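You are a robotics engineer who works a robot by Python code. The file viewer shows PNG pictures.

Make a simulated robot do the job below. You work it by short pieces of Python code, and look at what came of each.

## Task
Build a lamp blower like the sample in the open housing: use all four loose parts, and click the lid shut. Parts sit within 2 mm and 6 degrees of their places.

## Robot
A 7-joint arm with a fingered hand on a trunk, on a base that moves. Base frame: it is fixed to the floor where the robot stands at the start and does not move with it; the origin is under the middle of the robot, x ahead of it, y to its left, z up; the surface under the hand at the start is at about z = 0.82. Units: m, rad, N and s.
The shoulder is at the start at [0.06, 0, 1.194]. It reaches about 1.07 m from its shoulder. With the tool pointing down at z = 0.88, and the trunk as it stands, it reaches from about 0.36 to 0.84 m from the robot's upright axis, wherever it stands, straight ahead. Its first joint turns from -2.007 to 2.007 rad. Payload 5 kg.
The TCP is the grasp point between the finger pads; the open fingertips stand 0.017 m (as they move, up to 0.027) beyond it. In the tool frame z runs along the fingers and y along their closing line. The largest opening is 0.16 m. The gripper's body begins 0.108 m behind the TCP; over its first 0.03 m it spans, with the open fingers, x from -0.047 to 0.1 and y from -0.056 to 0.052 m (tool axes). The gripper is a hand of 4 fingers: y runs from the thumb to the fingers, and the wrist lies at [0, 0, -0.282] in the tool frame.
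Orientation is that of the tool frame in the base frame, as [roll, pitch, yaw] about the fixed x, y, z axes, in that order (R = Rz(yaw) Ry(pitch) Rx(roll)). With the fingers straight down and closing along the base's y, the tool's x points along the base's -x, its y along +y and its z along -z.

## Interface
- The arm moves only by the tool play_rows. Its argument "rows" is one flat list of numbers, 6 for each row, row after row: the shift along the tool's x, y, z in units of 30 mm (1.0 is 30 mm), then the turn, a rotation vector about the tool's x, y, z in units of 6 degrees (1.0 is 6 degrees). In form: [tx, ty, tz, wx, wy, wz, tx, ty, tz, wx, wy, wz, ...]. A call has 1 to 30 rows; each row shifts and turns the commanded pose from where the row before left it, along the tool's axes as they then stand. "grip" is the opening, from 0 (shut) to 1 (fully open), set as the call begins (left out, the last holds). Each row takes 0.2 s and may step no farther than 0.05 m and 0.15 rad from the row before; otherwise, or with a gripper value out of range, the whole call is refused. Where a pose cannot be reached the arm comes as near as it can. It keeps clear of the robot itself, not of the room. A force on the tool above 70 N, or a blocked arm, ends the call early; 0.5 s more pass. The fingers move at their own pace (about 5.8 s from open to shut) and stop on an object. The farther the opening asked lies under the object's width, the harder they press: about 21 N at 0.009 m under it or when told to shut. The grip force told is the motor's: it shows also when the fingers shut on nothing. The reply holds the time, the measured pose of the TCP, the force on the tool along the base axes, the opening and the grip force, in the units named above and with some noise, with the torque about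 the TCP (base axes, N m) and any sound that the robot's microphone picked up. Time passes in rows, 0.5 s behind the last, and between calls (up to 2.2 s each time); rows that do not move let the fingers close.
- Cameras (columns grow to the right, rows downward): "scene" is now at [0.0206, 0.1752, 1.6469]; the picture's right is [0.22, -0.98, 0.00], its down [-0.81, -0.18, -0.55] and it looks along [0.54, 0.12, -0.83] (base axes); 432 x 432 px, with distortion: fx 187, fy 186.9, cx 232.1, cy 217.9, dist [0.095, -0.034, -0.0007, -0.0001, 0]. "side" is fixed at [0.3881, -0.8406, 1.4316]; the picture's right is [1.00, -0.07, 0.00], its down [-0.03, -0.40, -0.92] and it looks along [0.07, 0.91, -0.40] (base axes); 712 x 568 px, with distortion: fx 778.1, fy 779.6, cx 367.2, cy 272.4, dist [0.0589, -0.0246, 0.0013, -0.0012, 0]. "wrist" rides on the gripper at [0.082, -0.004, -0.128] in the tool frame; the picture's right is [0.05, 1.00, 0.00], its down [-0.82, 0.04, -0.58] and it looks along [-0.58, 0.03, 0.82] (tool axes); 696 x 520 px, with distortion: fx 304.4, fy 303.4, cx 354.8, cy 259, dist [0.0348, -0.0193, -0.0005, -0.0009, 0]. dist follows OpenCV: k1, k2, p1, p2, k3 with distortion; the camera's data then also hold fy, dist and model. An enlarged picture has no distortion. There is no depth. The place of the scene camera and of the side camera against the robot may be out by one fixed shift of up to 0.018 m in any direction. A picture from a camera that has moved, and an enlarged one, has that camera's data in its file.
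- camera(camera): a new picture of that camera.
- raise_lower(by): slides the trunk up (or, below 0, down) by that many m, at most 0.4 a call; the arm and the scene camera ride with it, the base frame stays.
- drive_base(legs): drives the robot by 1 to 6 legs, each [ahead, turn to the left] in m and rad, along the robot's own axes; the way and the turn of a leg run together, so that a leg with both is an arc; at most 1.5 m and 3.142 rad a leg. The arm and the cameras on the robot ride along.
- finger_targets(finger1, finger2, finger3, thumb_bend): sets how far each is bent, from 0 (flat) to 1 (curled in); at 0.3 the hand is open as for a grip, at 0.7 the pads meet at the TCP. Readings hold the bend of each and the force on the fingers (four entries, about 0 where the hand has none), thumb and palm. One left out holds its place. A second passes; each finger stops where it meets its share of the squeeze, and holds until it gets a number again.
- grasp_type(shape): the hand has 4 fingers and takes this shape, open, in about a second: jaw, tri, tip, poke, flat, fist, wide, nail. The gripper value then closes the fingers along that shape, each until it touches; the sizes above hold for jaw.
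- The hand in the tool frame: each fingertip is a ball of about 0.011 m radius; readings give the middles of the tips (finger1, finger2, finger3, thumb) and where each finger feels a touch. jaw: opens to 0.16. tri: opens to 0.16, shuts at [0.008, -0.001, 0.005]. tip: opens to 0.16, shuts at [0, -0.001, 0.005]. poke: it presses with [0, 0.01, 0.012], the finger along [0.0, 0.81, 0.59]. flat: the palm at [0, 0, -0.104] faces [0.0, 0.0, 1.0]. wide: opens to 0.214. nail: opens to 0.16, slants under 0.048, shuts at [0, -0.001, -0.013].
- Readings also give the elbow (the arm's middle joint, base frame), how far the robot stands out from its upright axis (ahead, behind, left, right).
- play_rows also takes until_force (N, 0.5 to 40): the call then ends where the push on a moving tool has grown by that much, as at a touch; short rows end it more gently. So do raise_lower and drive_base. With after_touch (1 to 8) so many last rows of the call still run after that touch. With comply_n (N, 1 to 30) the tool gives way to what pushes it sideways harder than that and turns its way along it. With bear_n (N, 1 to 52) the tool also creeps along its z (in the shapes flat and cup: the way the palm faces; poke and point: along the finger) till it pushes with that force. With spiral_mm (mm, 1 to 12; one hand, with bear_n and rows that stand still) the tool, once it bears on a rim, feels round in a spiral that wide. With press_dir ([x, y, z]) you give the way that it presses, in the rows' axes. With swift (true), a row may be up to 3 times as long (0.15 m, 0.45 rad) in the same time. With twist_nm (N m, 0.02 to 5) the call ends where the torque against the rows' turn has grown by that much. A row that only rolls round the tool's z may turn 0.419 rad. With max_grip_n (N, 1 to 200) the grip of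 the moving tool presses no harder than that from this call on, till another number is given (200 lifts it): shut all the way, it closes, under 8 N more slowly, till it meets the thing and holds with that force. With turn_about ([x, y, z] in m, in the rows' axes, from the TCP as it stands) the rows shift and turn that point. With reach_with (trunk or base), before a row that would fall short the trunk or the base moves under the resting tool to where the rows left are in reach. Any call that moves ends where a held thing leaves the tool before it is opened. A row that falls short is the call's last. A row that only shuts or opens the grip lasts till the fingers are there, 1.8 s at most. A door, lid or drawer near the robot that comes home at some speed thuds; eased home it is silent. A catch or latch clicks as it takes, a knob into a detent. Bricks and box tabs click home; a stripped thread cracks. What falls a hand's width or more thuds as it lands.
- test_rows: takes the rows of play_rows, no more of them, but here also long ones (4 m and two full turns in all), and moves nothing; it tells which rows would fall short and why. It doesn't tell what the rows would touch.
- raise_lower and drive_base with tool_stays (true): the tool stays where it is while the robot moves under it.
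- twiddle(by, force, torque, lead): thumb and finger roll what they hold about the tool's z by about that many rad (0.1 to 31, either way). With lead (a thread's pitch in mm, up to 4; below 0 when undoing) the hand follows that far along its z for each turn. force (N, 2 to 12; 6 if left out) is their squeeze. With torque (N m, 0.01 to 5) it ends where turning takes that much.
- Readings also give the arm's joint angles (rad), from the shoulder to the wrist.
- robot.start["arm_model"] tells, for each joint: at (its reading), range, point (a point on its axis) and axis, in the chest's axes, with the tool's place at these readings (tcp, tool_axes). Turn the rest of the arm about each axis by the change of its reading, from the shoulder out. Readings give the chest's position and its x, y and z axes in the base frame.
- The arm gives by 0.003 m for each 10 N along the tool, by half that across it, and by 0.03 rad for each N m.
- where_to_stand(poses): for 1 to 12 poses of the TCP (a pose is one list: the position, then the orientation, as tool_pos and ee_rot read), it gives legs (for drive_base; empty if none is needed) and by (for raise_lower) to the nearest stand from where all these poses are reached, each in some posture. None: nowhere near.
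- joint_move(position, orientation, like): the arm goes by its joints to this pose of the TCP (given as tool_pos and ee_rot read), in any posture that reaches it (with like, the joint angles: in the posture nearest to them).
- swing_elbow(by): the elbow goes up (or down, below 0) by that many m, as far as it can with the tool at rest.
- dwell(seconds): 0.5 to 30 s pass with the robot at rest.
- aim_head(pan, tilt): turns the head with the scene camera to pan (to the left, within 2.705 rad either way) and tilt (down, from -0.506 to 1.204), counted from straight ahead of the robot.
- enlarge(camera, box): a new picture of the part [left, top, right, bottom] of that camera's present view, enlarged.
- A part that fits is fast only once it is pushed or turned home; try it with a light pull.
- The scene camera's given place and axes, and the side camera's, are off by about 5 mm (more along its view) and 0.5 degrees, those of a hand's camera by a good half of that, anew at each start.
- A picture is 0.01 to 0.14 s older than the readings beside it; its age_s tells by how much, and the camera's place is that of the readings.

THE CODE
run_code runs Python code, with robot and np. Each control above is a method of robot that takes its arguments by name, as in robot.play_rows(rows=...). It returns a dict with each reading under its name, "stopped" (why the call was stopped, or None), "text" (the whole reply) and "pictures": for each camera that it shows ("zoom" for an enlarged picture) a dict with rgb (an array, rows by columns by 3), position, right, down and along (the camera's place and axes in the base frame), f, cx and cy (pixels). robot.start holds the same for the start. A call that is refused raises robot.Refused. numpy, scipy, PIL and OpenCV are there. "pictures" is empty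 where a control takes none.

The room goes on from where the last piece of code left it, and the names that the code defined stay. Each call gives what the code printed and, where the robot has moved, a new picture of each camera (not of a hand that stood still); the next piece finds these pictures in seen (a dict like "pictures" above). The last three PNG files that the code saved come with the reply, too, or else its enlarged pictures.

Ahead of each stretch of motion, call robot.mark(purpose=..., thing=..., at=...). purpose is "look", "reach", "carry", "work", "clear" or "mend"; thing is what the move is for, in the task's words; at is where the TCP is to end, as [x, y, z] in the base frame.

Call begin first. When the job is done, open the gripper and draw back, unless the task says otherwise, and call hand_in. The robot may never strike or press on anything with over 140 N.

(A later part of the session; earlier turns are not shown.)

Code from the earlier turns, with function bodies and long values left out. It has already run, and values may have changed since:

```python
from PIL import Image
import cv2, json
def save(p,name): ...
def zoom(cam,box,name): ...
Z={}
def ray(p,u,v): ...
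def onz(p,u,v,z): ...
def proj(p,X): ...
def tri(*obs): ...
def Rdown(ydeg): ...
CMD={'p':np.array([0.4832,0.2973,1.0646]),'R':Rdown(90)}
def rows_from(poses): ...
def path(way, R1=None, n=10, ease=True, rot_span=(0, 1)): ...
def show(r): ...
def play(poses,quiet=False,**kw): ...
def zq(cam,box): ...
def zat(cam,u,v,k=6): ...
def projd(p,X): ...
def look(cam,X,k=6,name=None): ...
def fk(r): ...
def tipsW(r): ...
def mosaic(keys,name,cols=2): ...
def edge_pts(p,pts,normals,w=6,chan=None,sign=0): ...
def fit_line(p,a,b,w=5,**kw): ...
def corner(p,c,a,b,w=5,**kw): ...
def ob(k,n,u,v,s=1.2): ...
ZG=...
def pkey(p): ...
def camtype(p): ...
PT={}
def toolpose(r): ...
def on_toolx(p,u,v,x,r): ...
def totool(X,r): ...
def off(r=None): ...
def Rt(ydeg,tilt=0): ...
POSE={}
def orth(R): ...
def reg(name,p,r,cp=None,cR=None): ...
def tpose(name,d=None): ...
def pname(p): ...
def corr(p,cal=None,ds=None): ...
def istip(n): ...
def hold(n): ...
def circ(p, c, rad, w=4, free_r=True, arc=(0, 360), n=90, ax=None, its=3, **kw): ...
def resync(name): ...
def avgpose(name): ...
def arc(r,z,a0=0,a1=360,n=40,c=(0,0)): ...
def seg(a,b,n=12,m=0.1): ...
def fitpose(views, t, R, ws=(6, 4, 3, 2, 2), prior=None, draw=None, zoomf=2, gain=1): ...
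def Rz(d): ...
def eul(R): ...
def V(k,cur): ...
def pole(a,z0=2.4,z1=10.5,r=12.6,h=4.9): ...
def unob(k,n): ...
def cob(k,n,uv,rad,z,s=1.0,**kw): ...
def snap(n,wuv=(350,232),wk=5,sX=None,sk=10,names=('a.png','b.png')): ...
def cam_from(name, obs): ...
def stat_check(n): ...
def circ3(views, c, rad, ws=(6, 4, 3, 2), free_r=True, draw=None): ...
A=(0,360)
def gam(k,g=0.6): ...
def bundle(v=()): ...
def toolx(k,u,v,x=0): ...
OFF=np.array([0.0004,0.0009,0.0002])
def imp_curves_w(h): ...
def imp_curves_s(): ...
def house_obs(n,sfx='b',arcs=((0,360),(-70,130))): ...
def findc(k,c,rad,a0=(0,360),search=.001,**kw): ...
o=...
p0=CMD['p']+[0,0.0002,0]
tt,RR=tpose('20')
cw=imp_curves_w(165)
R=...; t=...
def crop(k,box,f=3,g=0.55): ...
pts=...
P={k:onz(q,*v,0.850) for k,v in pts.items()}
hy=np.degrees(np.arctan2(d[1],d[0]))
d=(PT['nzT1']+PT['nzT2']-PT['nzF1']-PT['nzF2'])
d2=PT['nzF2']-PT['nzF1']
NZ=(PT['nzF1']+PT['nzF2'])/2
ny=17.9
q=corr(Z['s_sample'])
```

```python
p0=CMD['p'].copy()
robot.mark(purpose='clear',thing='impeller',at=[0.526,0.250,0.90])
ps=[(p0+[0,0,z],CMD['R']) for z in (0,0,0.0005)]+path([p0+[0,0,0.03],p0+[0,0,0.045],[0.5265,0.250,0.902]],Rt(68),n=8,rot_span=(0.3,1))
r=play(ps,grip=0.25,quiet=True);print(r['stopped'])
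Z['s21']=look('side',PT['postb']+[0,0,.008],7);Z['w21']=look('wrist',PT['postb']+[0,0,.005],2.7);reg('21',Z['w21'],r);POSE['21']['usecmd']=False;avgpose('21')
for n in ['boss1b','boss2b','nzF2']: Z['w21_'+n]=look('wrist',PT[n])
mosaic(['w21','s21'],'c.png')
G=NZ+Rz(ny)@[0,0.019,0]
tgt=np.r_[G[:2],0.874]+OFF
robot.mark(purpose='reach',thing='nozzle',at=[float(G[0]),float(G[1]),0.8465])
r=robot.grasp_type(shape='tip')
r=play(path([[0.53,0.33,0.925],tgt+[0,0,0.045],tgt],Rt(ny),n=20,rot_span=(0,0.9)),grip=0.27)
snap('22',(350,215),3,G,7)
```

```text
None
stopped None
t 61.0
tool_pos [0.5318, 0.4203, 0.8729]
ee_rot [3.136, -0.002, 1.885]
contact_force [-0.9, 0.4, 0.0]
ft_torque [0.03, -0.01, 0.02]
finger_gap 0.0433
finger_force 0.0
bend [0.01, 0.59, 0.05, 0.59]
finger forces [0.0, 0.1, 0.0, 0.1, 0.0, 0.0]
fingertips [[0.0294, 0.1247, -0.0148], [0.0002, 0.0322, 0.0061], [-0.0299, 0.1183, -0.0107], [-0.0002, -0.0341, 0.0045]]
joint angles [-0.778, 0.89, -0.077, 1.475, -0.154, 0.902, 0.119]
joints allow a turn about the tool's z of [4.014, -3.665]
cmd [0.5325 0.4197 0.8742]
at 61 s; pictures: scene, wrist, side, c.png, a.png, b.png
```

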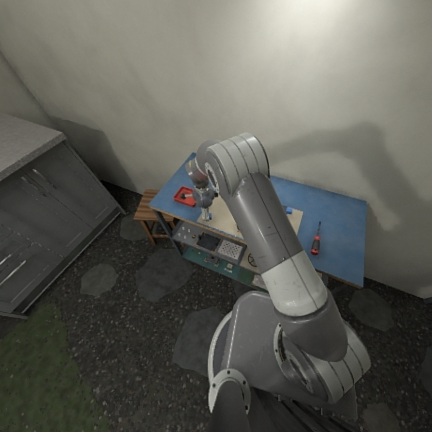

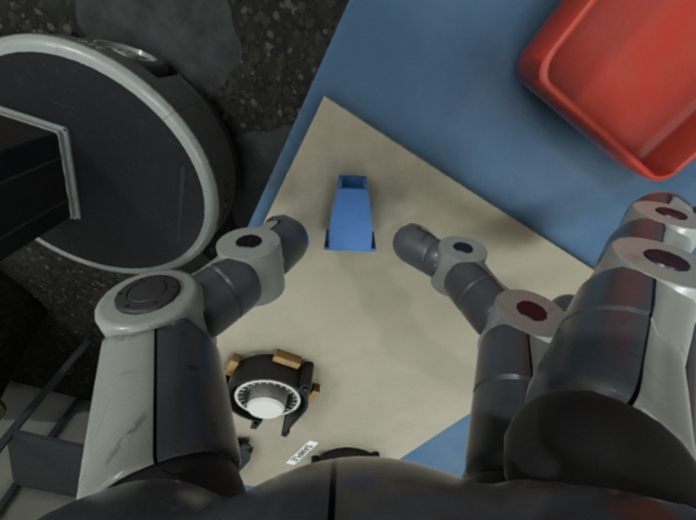

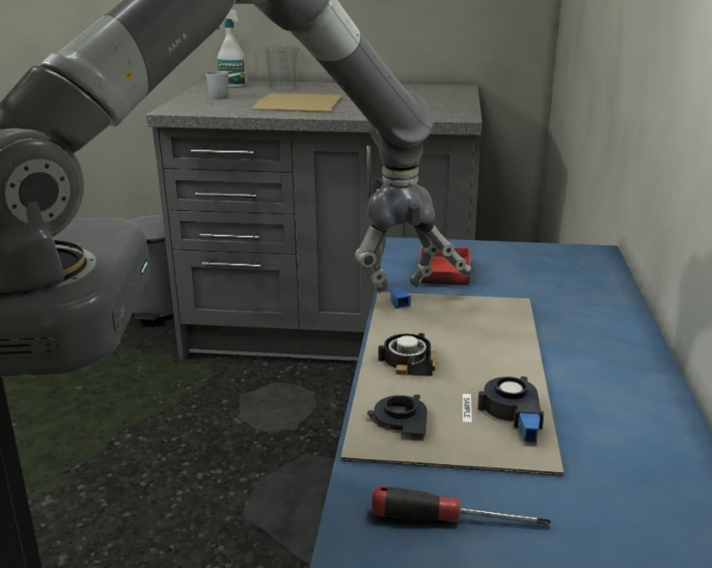

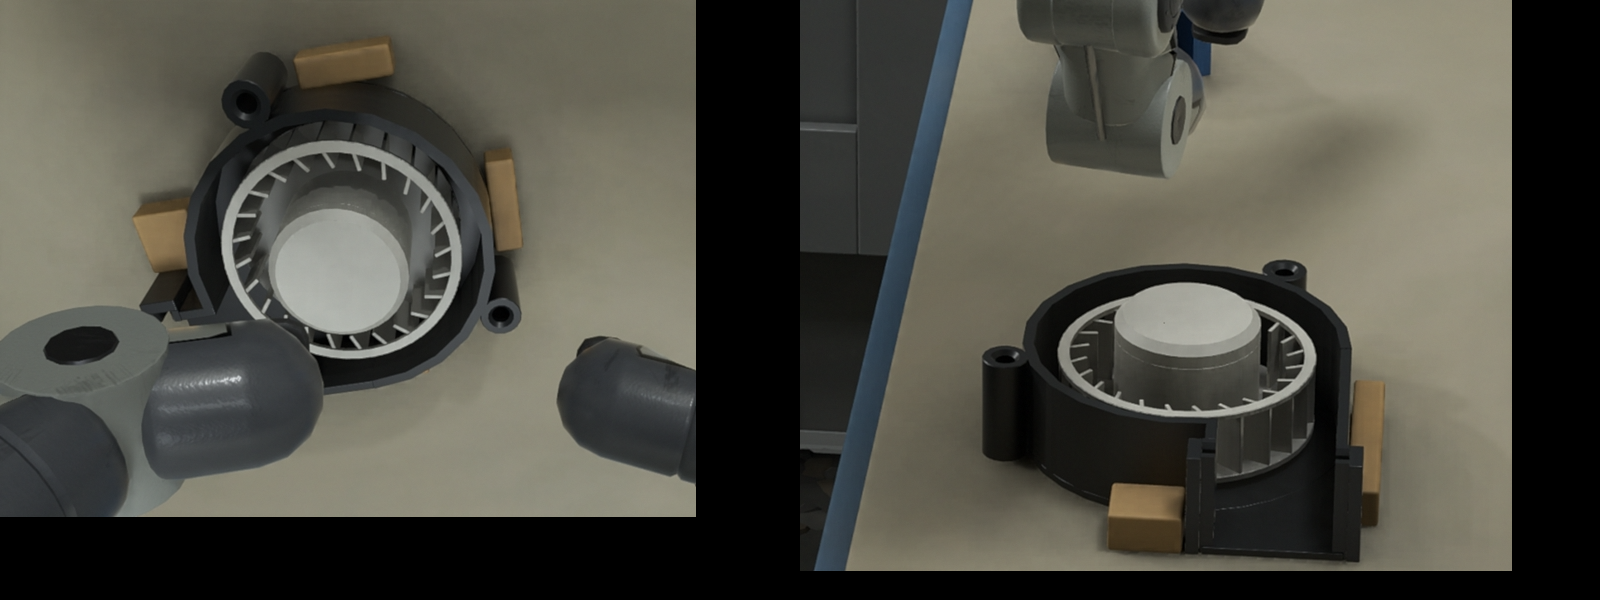

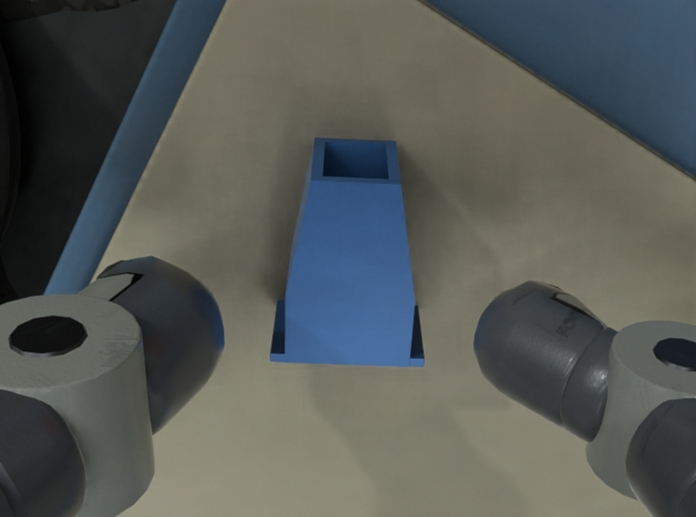

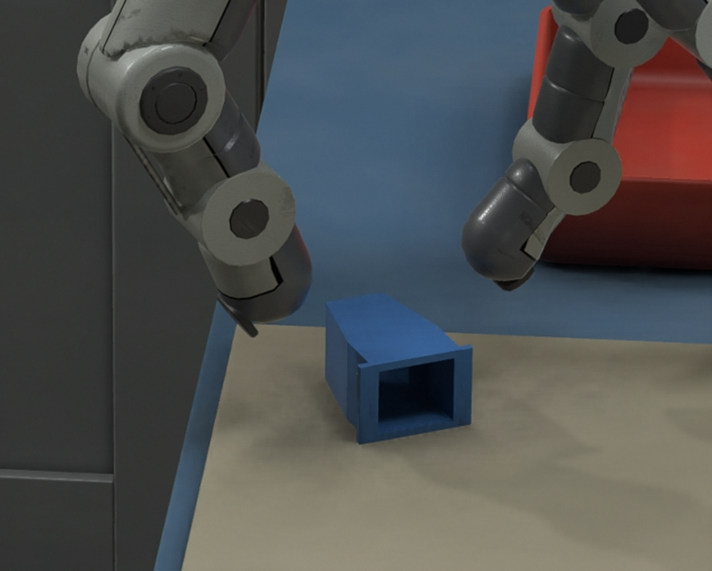

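```python
Z['w22n']=zat('wrist',351,213,6);Z['w22_matB']=look('wrist',PT['matB'])
q=corr(Z['w22_matB']); c=proj(q,PT['matB'])
uv=corner(Z['w22_matB'],c,proj(q,PT['matB']+0.08*(PT['matC']-PT['matB'])),proj(q,PT['matB']+0.05*(PT['matA']-PT['matB'])),w=14,chan=[1,1,0]);print(c,uv);ob('w22_matB','matB',*uv,2)
H=21.5
def nz_top(): 
    return [seg((-15.6,0,H),(15.6,0,H),24),seg((-8,38.9,H),(8,38.9,H),16)]+[seg((s*12.55,1.8,H),(s*12.55,15.1,H)) for s in(-1,1)]+[seg((s*12.55,15.1,H),(s*8,38.9,H),20) for s in (-1,1)]
def nz_tip(): return [seg((-8,38.9,0),(8,38.9,0),16)]+[seg((s*8,38.9,0),(s*8,38.9,H)) for s in (-1,1)]
def nz_fl(): return [seg((-15.6,0,0),(15.6,0,0),16)]+[seg((s*15.6,0,0),(s*15.6,0,H)) for s in (-1,1)]
def nz_ears(z0=0): return [seg((s*15.6,0.9,z0),(s*15.6,0.9,H)) for s in (-1,1)]
t,R=fitpose([V('w22n',nz_top()+nz_tip()+nz_ears())],np.r_[NZ[:2],.826],Rz(ny),ws=(12,8,4,3,2),prior=[.01,.01,.0001,.001,.001,.1],draw='a.png');print(t,eul(R))
q=corr(Z['w22n'])
for n,x in [('nzF1',(-15.6,0,H)),('nzF2',(15.6,0,H)),('nzT1',(-8,38.9,H)),('nzT2',(8,38.9,H))]: ob('w22n',n,*proj(q,t+R@np.array(x)/1000),1.5)
ob('s22','f2_22',499,246,4);ob('s22','th_22',268,279,4)
for b in ['boss1b','boss2b']: ob('w21_'+b,b[:-1]+'c',*findc('w21_'+b,PT[b],.00512),1)
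ob('s21','boss1c',203.5,356);ob('s21','boss2c',484,270)
ZG['rim']+=['boss1c','boss2c']
bundle(['nzF1','nzF2','nzT1','nzT2','boss1b','boss2b','boss1c','boss2c'])
tt,RR=tpose('22')
t,R=fitpose([V('w22n',nz_top()+nz_tip()+nz_ears()),V('s22',nz_top()+nz_fl())],np.r_[NZ[:2],.826],Rz(ny),ws=(8,4,3,2),draw='a.png');print(t,eul(R))
G=t+R@[0,.019,0];print(RR.T@(G-tt),G-tt,eul(RR))
print(circ3([('w21',A),('s21',A)],PT['postb']+[0,0,.0128],.01445),circ3([('w21',A),('s21',(130,400))],PT['postb']+[0,0,.0025],.0289))
```

```text
[321.4412 273.4008] [316.8492 256.7411]
n [168] median px 0.27
[0.5369 0.402  0.826 ] [ 0.    0.   18.14]
w21_boss1b [0.4839 0.2196 0.85  ] 0.026 [331.8167 272.2673]
w21_boss2b [0.5512 0.2556 0.85  ] 0.033 [338.2193 265.6408]
w [ 0.43 -2.11  0.11 -2.35  3.79  2.66] sd [0.4 0.3 0.4 1.  1.3 1.5]
s [  1.76 -10.41  -2.45   0.28  -6.63  -1.04] sd [2.1 1.2 2.1 0.9 1.6 1.1]
cmd [-0.18  0.26 -0.13  0.33  0.25  0.15] sd [0.4 0.4 0.4 0.8 0.8 0.8]
cam [-0.55 -0.05 -0.05  0.22 -0.28 -0.07] sd [0.3 0.3 0.3 0.6 0.6 0.6]
rms 0.46627414912554227
  big ('w1_f2', 'f2_1') [-14.7391  -0.6495]
  big ('s22', 'f2_22') [ 1.1265 -7.8407]
  big ('s22', 'th_22') [-6.8019 -4.1121]
nzF1 [0.5231 0.3966 0.8475] [0.4 0.4 0.3]
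nzF2 [0.5528 0.4063 0.8475] [0.3 0.4 0.3]
nzT1 [0.5183 0.436  0.8475] [0.4 0.4 0.3]
nzT2 [0.5335 0.4409 0.8475] [0.4 0.4 0.3]
boss1b [0.4835 0.2199 0.85  ] [0.4 0.4 0.3]
boss2b [0.5511 0.2557 0.85  ] [0.3 0.4 0.3]
boss1c [0.4837 0.2197 0.85  ] [0.4 0.5 0.3]
boss2c [0.5511 0.2557 0.85  ] [0.4 0.5 0.3]
pose 0 [0.4833 0.2973 1.0647] ('read', array([ 0.4, -0.6, -0.1]), array([-0.3,  0. , -0. ])) ('cmd', array([-0.1,  0. , -0.1]), array([-0.9,  0. ,  0.6])) ('cam', array([-0.4,  0.1, -0.3]), array([ 0.6, -1.1, -0.5]))
pose 1 [0.716  0.2725 0.8748] ('read', array([-0.6, -0. , -0. ]), array([-0.2,  0.7,  0.6])) ('cmd', array([0. , 0.5, 0.2]), array([ 2.4, -0.1, -0.1])) ('cam', array([ 0.4, -0.4,  0.1]), array([-0.5, -0.9, -0. ]))
pose 2 [0.7095 0.2756 0.8458] ('read', array([ 0.3, -0.3, -0.5]), array([-0.4, -1.3,  0.3])) ('cmd', array([-0.3, -0.1, -0.4]), array([2.7, 2. , 0.6])) ('cam', array([ 0. , -0.3,  0.6]), array([-0.6, -0.1, -0.7]))
pose 3 [0.6697 0.3166 0.8621] ('read', array([-0.5, -1. , -0.8]), array([ 1. , -1.2, -1.3])) ('cmd', array([-0.4,  0.7, -0.3]), array([-1.3,  0.2,  0.2])) ('cam', array([-0.4,  0.9, -0.1]), array([-0.1,  0.7,  1.2]))
pose 5 [0.6675 0.317  0.8709] ('read', array([-0.8,  0.4,  0.1]), array([ 0.1, -0.7, -0.5])) ('cmd', array([  1.4,   0.6, -25.1]), array([-2.1,  0.6,  1.1])) ('cam', array([-0.3, -0.7, -0.5]), array([0. , 0.8, 0.1]))
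pose 9 [0.5238 0.2252 0.8969] ('read', array([-0. , -0.4, -0.1]), array([-2.1,  1.3,  0.7])) ('cmd', array([0.8, 0.3, 0.2]), array([-1.7, -8.8,  1.3])) ('cam', array([-0.9,  0.1,  0.2]), array([ 1.3, -1.1,  0.1]))
pose 13 [0.5244 0.225  0.8769] ('read', array([0.4, 0. , 0.1]), array([-1.3,  0.5,  1.5])) ('cmd', array([0. , 0.7, 0.4]), array([-1.7,  7.6,  1. ])) ('cam', array([-0.3,  0.4, -0.1]), array([ 1.6, -0.5, -1.1]))
pose 14 [0.5884 0.3199 0.8803] ('read', array([ 0.1, -0. ,  0.8]), array([-0. ,  0.8, -1.8])) ('cmd', array([1.1, 1.1, 0.3]), array([ 6.7,  4.2, -3. ])) ('cam', array([-1.5, -0.3, -0.5]), array([ 0.4, -0.9, -0.2]))
pose 21 [0.5267 0.2492 0.9004] ('read', array([1. , 0.8, 0.1]), array([-0.7,  0.1, -1. ])) ('cmd', array([-0.2,  0.8,  1.6]), array([ 0.4, -1.4, -1.4])) ('cam', array([-0.7, -0.4, -0.2]), array([ 1. , -0.5,  1.3]))
pose 22 [0.5317 0.4194 0.873 ] ('read', array([ 0.1,  0.9, -0.1]), array([ 1.1, -0.7,  1. ])) ('cmd', array([0.8, 0.4, 1.2]), array([-2.6,  4. , -0.8])) ('cam', array([-1.8,  0.3,  0.1]), array([-0.9,  0.2, -0.9]))
n [168, 144] median px 0.26
[0.5379 0.4016 0.8261] [ 0.11  0.09 18.17]
[0.0001 0.0001 0.0469] [ 0.0003  0.0003 -0.0469] [179.73  -0.07 107.95]
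circle [0.5251 0.2237 0.8572] r 14.50 px 0.23 [57, 59]
circle [0.525  0.2237 0.847 ] r 28.94 px 0.12 [56, 60]
(array([0.5251, 0.2237, 0.8572]), np.float64(0.014501391648036882)) (array([0.525 , 0.2237, 0.847 ]), np.float64(0.02893690000488731))
at 61 s; pictures: a.png
```

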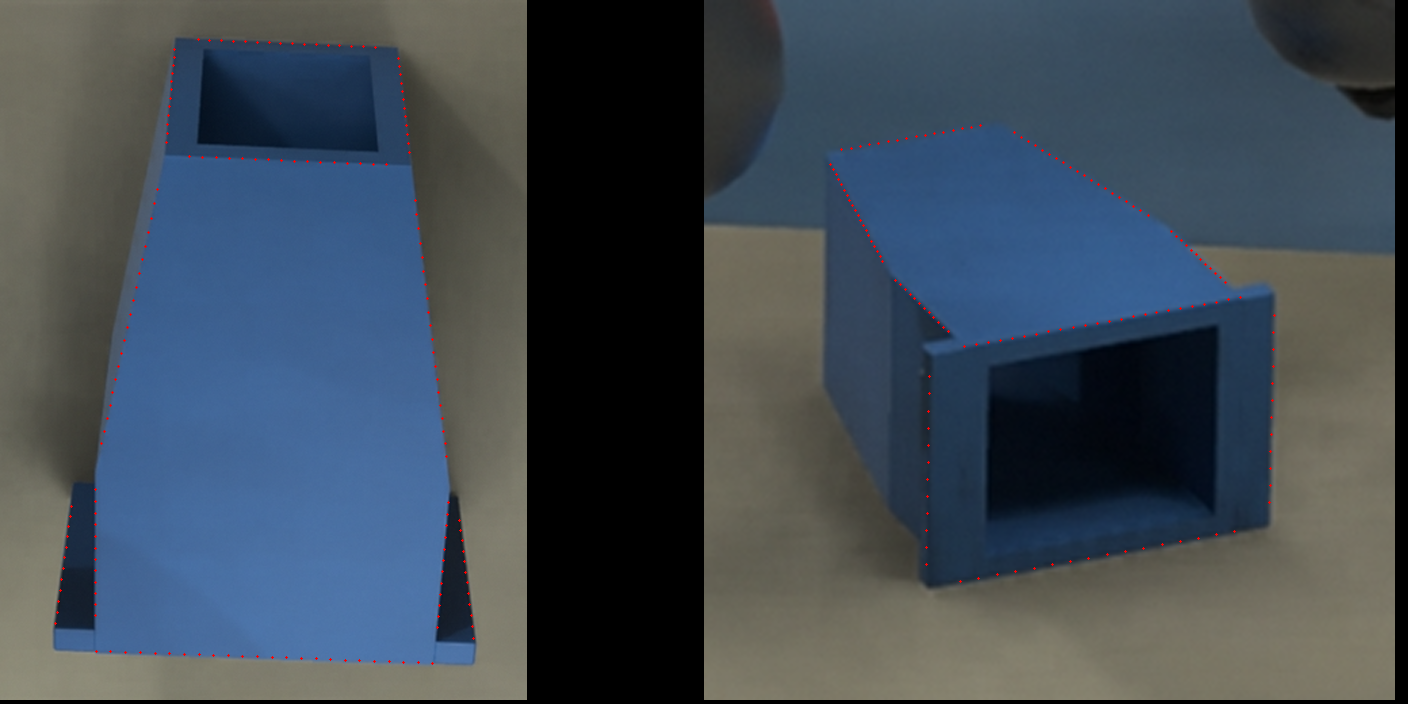

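```python
tgt=CMD['p']+(t+R@[0,.0186,0]-tt); tgt[2]=CMD['p'][2]-0.026
r=play(path([tgt],Rt(18.1),n=7),grip=0.2,until_force=4,quiet=True)
if r['stopped'] is None: r=play(hold(3),grip=0.0,max_grip_n=8)
else: show(r)
snap('23',(350,235),4,G+[0,0,.012],8)
tt,RR=tpose('23')
def nz_held(): return [seg((-15.6,0,H),(15.6,0,H),24),seg((-8,38.9,H),(8,38.9,H),16)]+[seg((s*12.55,1.8,H),(s*12.55,15.1,H)) for s in(-1,1)]+[seg((s*12.55,15.1,H),(s*8,38.9,H),20) for s in (-1,1)]+nz_tip()
t,R=fitpose([V('w23',nz_held()),V('s23',nz_top()+nz_fl())],t,R,ws=(12,8,4,3,2),draw='c.png');print(t,eul(R))
print(RR.T@(t-tt),eul(RR.T@R))
```

```text
stopped None
t 64.6
tool_pos [0.5318, 0.4196, 0.8477]
ee_rot [3.136, -0.002, 1.885]
contact_force [-0.6, 0.3, -0.4]
ft_torque [-0.02, -0.01, -0.01]
finger_gap 0.0214
finger_force 8.4
bend [0.19, 0.66, 0.16, 0.65]
finger forces [0.0, 6.8, 0.0, 0.1, 6.9, 0.1]
fingertips [[0.0305, 0.104, 0.0002], [-0.0002, 0.0205, 0.0055], [-0.0295, 0.1068, -0.001], [-0.0004, -0.0221, 0.0039]]
joint angles [-0.777, 0.935, -0.072, 1.463, -0.141, 0.862, 0.131]
mean force [0.07, -0.07, 0.19]
touch [None, [-0.0016, 0.012, 0.0046], None, [-0.0021, -0.012, 0.0042]]
joints allow a turn about the tool's z of [3.84, -3.665]
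cmd [0.5329 0.4196 0.8482]
n [140, 142] median px 0.52
[0.538  0.4015 0.8273] [-0.01  0.51 18.73]
[-0.0194  0.0005  0.0202] [179.94  -0.78  89.25]
at 65 s; pictures: scene, wrist, side, a.png, b.png, c.png
```

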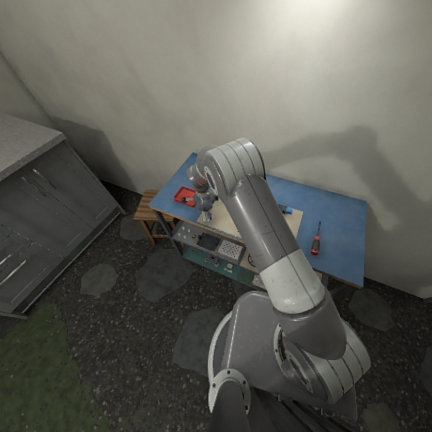

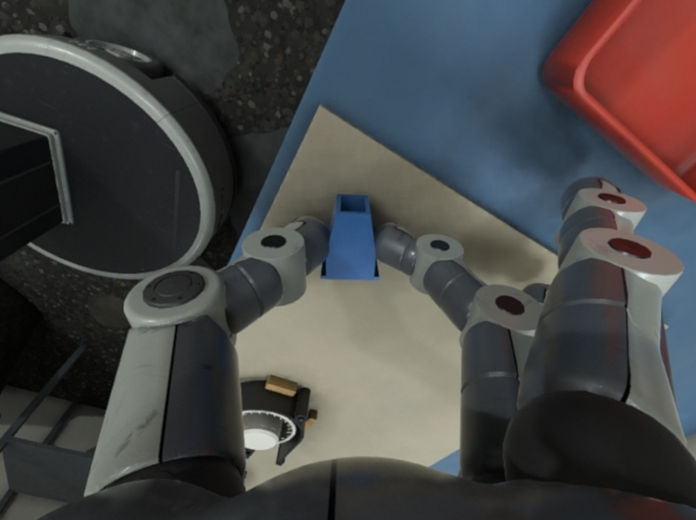

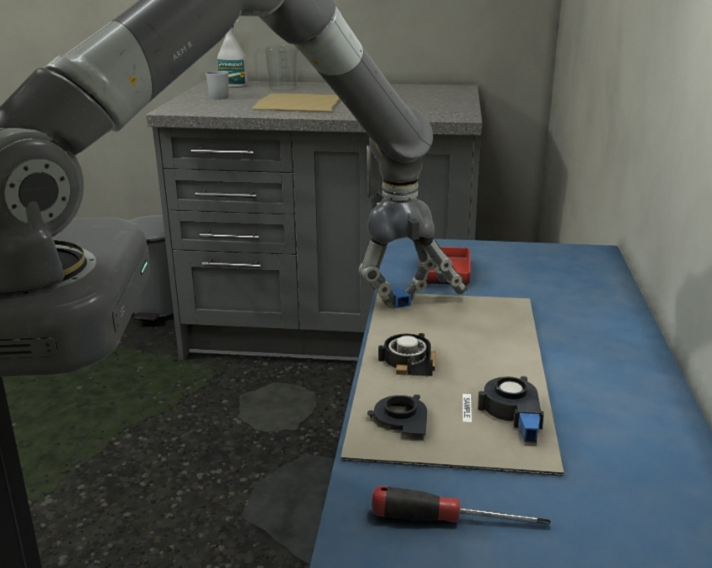

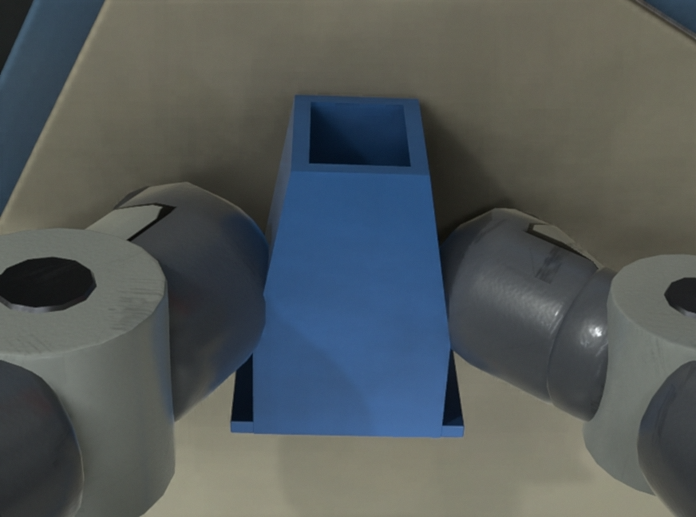

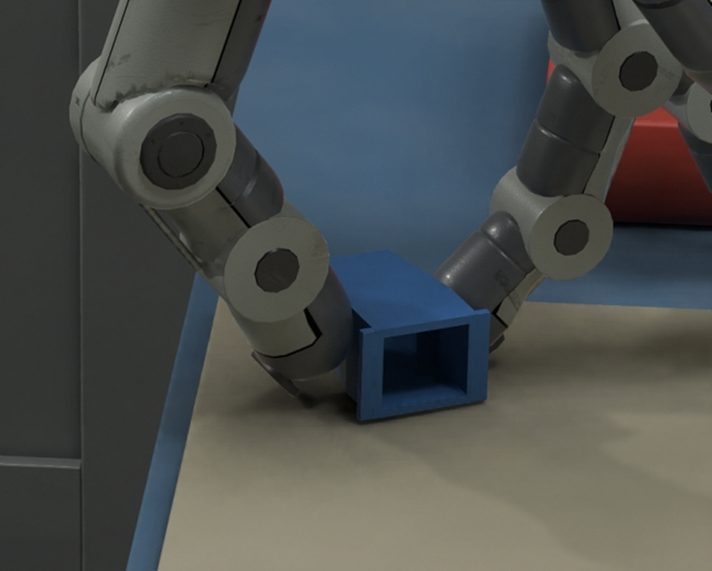

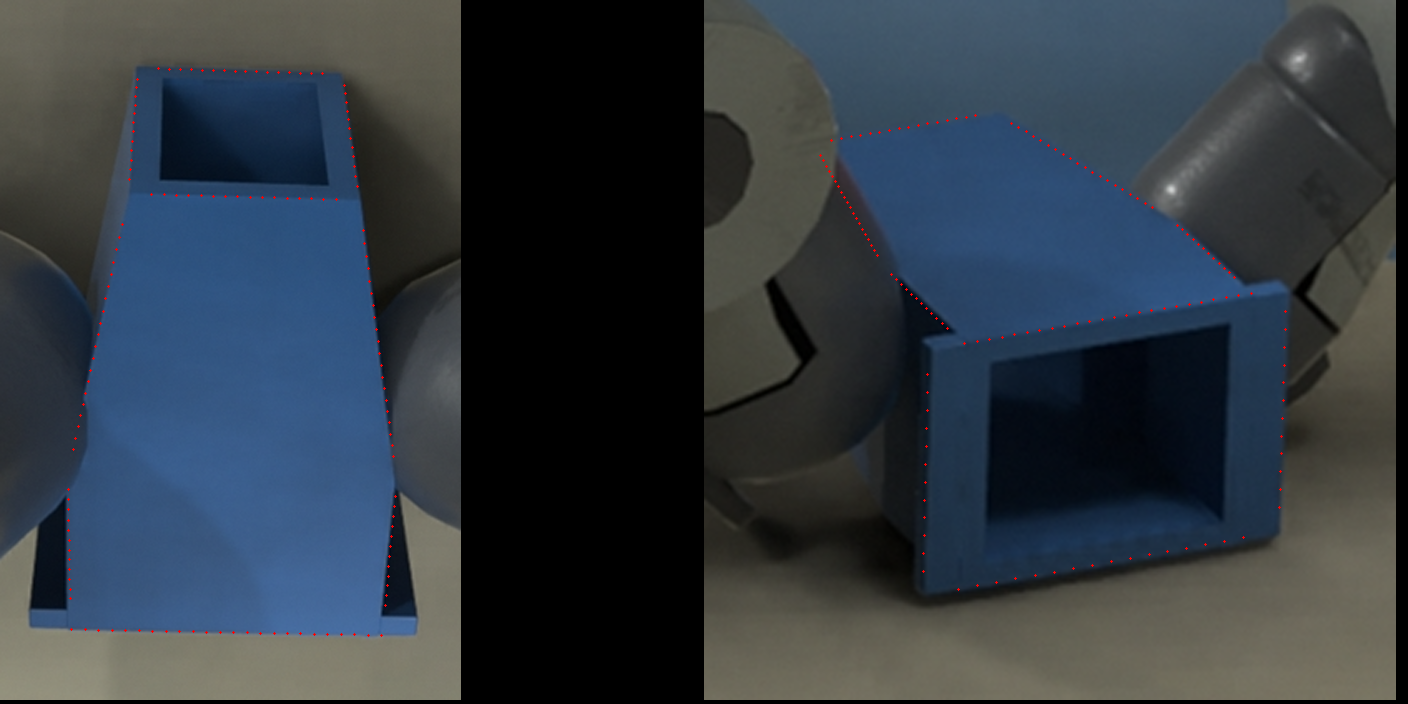

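```python
NH=(RR.T@(t-tt),RR.T@R)
q=corr(Z['w13_out']);P={k:onz(q,*v,0.850) for k,v in pts.items()}
d=P['Rout_f']-P['Lout_f']+P['Rout_b']-P['Lout_b']; hy=np.degrees(np.arctan2(d[1],d[0]))
mid=np.mean([P[k] for k in ['Lin_f','Lin_b','Rin_f','Rin_b']],0)
SL=mid+Rz(hy)@[0,0.00137,0]; print(hy,SL,Rz(hy).T@(SL-PT['postb']))
R1=Rt(hy+180-0.7)
tgt=np.r_[SL[:2],0.8545]-R1@NH[0]+[0.0006,0.0005,0.0008]
p0=CMD['p'].copy()
ps=path([p0+[0,0,0.06],p0+[0,0,0.11],tgt+[0,0.02,0.07],tgt+[0,0,0.04],tgt],R1,n=30,rot_span=(0.06,0.95))
rows=np.array(rows_from(ps)).reshape(-1,6);print(np.linalg.norm(rows[:,3:],axis=1).max()*np.radians(6))
def trap(n,a=4):
    v=np.minimum(np.minimum(np.arange(1,n+1),np.arange(n,0,-1))/(a+1),1); return np.cumsum(v)/v.sum()
def path2(way,R1,n,rot_span=(0,1),a=4):
    fine=path(way,R1,n=1000,ease=False,rot_span=rot_span); return [fine[min(999,max(0,int(round(s*1000))-1))] for s in trap(n,a)]
ps=path2([p0+[0,0,0.06],p0+[0,0,0.11],tgt+[0,0.02,0.07],tgt+[0,0,0.04],tgt],R1,26,(0.08,0.94))
rows=np.array(rows_from(ps)).reshape(-1,6);print(np.linalg.norm(rows[:,3:],axis=1).max()*np.radians(6))
print(np.array([np.r_[q,eul(Q)[2]-90] for q,Q in ps]))
print(robot.test_rows(rows=rows_from(ps))['text'])
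```

```text
-9.5621010415237 [0.5384 0.1748 0.85  ] [ 0.0216 -0.046   0.0059]
0.15541741788187305
0.14156128831519438
[[   0.5329    0.4196    0.8513   18.1   ]
 [   0.5329    0.4196    0.8574   18.1   ]
 [   0.5329    0.4191    0.8668   18.1   ]
 [   0.5329    0.417     0.8789   20.04  ]
 [   0.533     0.4112    0.8929   27.97  ]
 [   0.5331    0.4012    0.9049   36.08  ]
 [   0.5333    0.3889    0.9138   44.02  ]
 [   0.5335    0.3748    0.9205   52.13  ]
 [   0.5336    0.3603    0.9253   60.06  ]
 [   0.5338    0.3451    0.9288   68.18  ]
 [   0.534     0.33      0.9312   76.11  ]
 [   0.5342    0.3145    0.9328   84.22  ]
 [   0.5344    0.2992    0.9336 -267.84  ]
 [   0.5346    0.284     0.9337 -259.91  ]
 [   0.5348    0.2684    0.9332 -251.8   ]
 [   0.535     0.2531    0.932  -243.86  ]
 [   0.5352    0.2376    0.9301 -235.75  ]
 [   0.5353    0.2226    0.9275 -227.82  ]
 [   0.5355    0.2074    0.9239 -219.71  ]
 [   0.5357    0.1929    0.9192 -211.77  ]
 [   0.5358    0.1787    0.9126 -203.66  ]
 [   0.536     0.1665    0.9036 -195.73  ]
 [   0.536     0.1595    0.8937 -190.26  ]
 [   0.536     0.1567    0.8846 -190.26  ]
 [   0.536     0.1561    0.8785 -190.26  ]
 [   0.536     0.1561    0.8755 -190.26  ]]
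every row is in reach
fingertips at the last pose, as now bent (base frame): [[0.427, 0.144, 0.873], [0.515, 0.159, 0.868], [0.435, 0.204, 0.875], [0.557, 0.151, 0.87]]
at 65 s; pictures: scene, wrist, side
```

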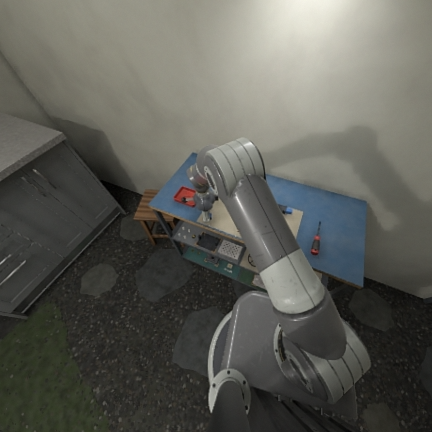

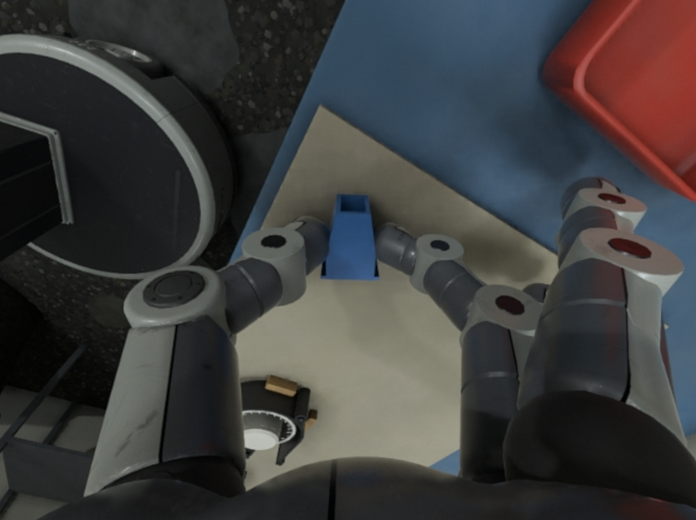

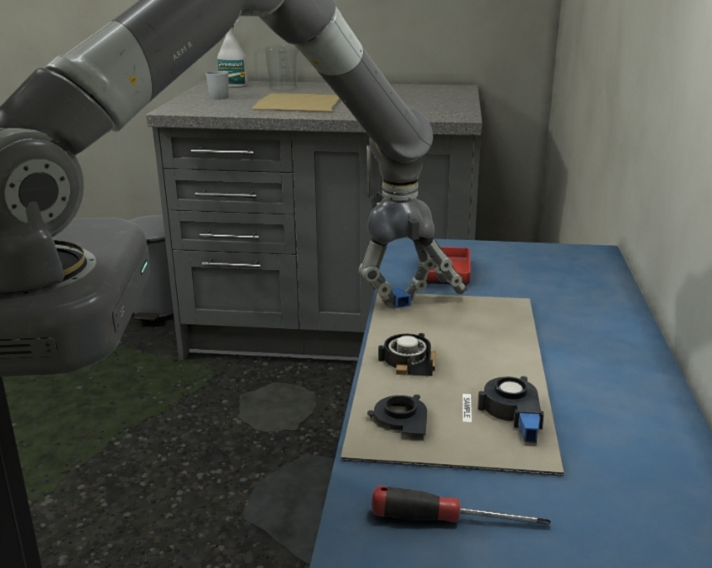

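```python
robot.mark(purpose='carry',thing='nozzle',at=[float(tgt[0]),float(tgt[1]),0.848])
r=play(ps)
snap('24',(350,240),3.5,SL+[0,-.015,.008],9)
for n in ['boss1c','boss2c','lidE2','lidE1']: Z['w24_'+n]=look('wrist',PT[n])
mosaic([gam('w24_boss1c'),gam('w24_boss2c'),'w24_lidE2','w24_lidE1'],'c.png')
```

```text
stopped None
t 70.2
tool_pos [0.5354, 0.1553, 0.8739]
ee_rot [3.138, 0.006, -1.754]
contact_force [-0.3, 0.0, 0.0]
ft_torque [-0.02, 0.0, 0.01]
finger_gap 0.0214
finger_force 7.8
bend [0.25, 0.66, 0.26, 0.65]
finger forces [0.0, 6.8, 0.0, 0.0, 6.7, 0.0]
fingertips [[0.0301, 0.096, 0.0043], [-0.0002, 0.0205, 0.0055], [-0.0299, 0.0963, 0.0042], [-0.0004, -0.0221, 0.0039]]
joint angles [0.063, 0.716, 0.452, 1.955, -0.703, 0.684, -2.396]
touch [None, [-0.0018, 0.0113, 0.0047], None, [-0.002, -0.0125, 0.0033]]
joints allow a turn about the tool's z of [6.283, -0.873]
cmd [0.536  0.1561 0.8755]
at 70 s; pictures: scene, wrist, side, a.png, b.png, c.png
```

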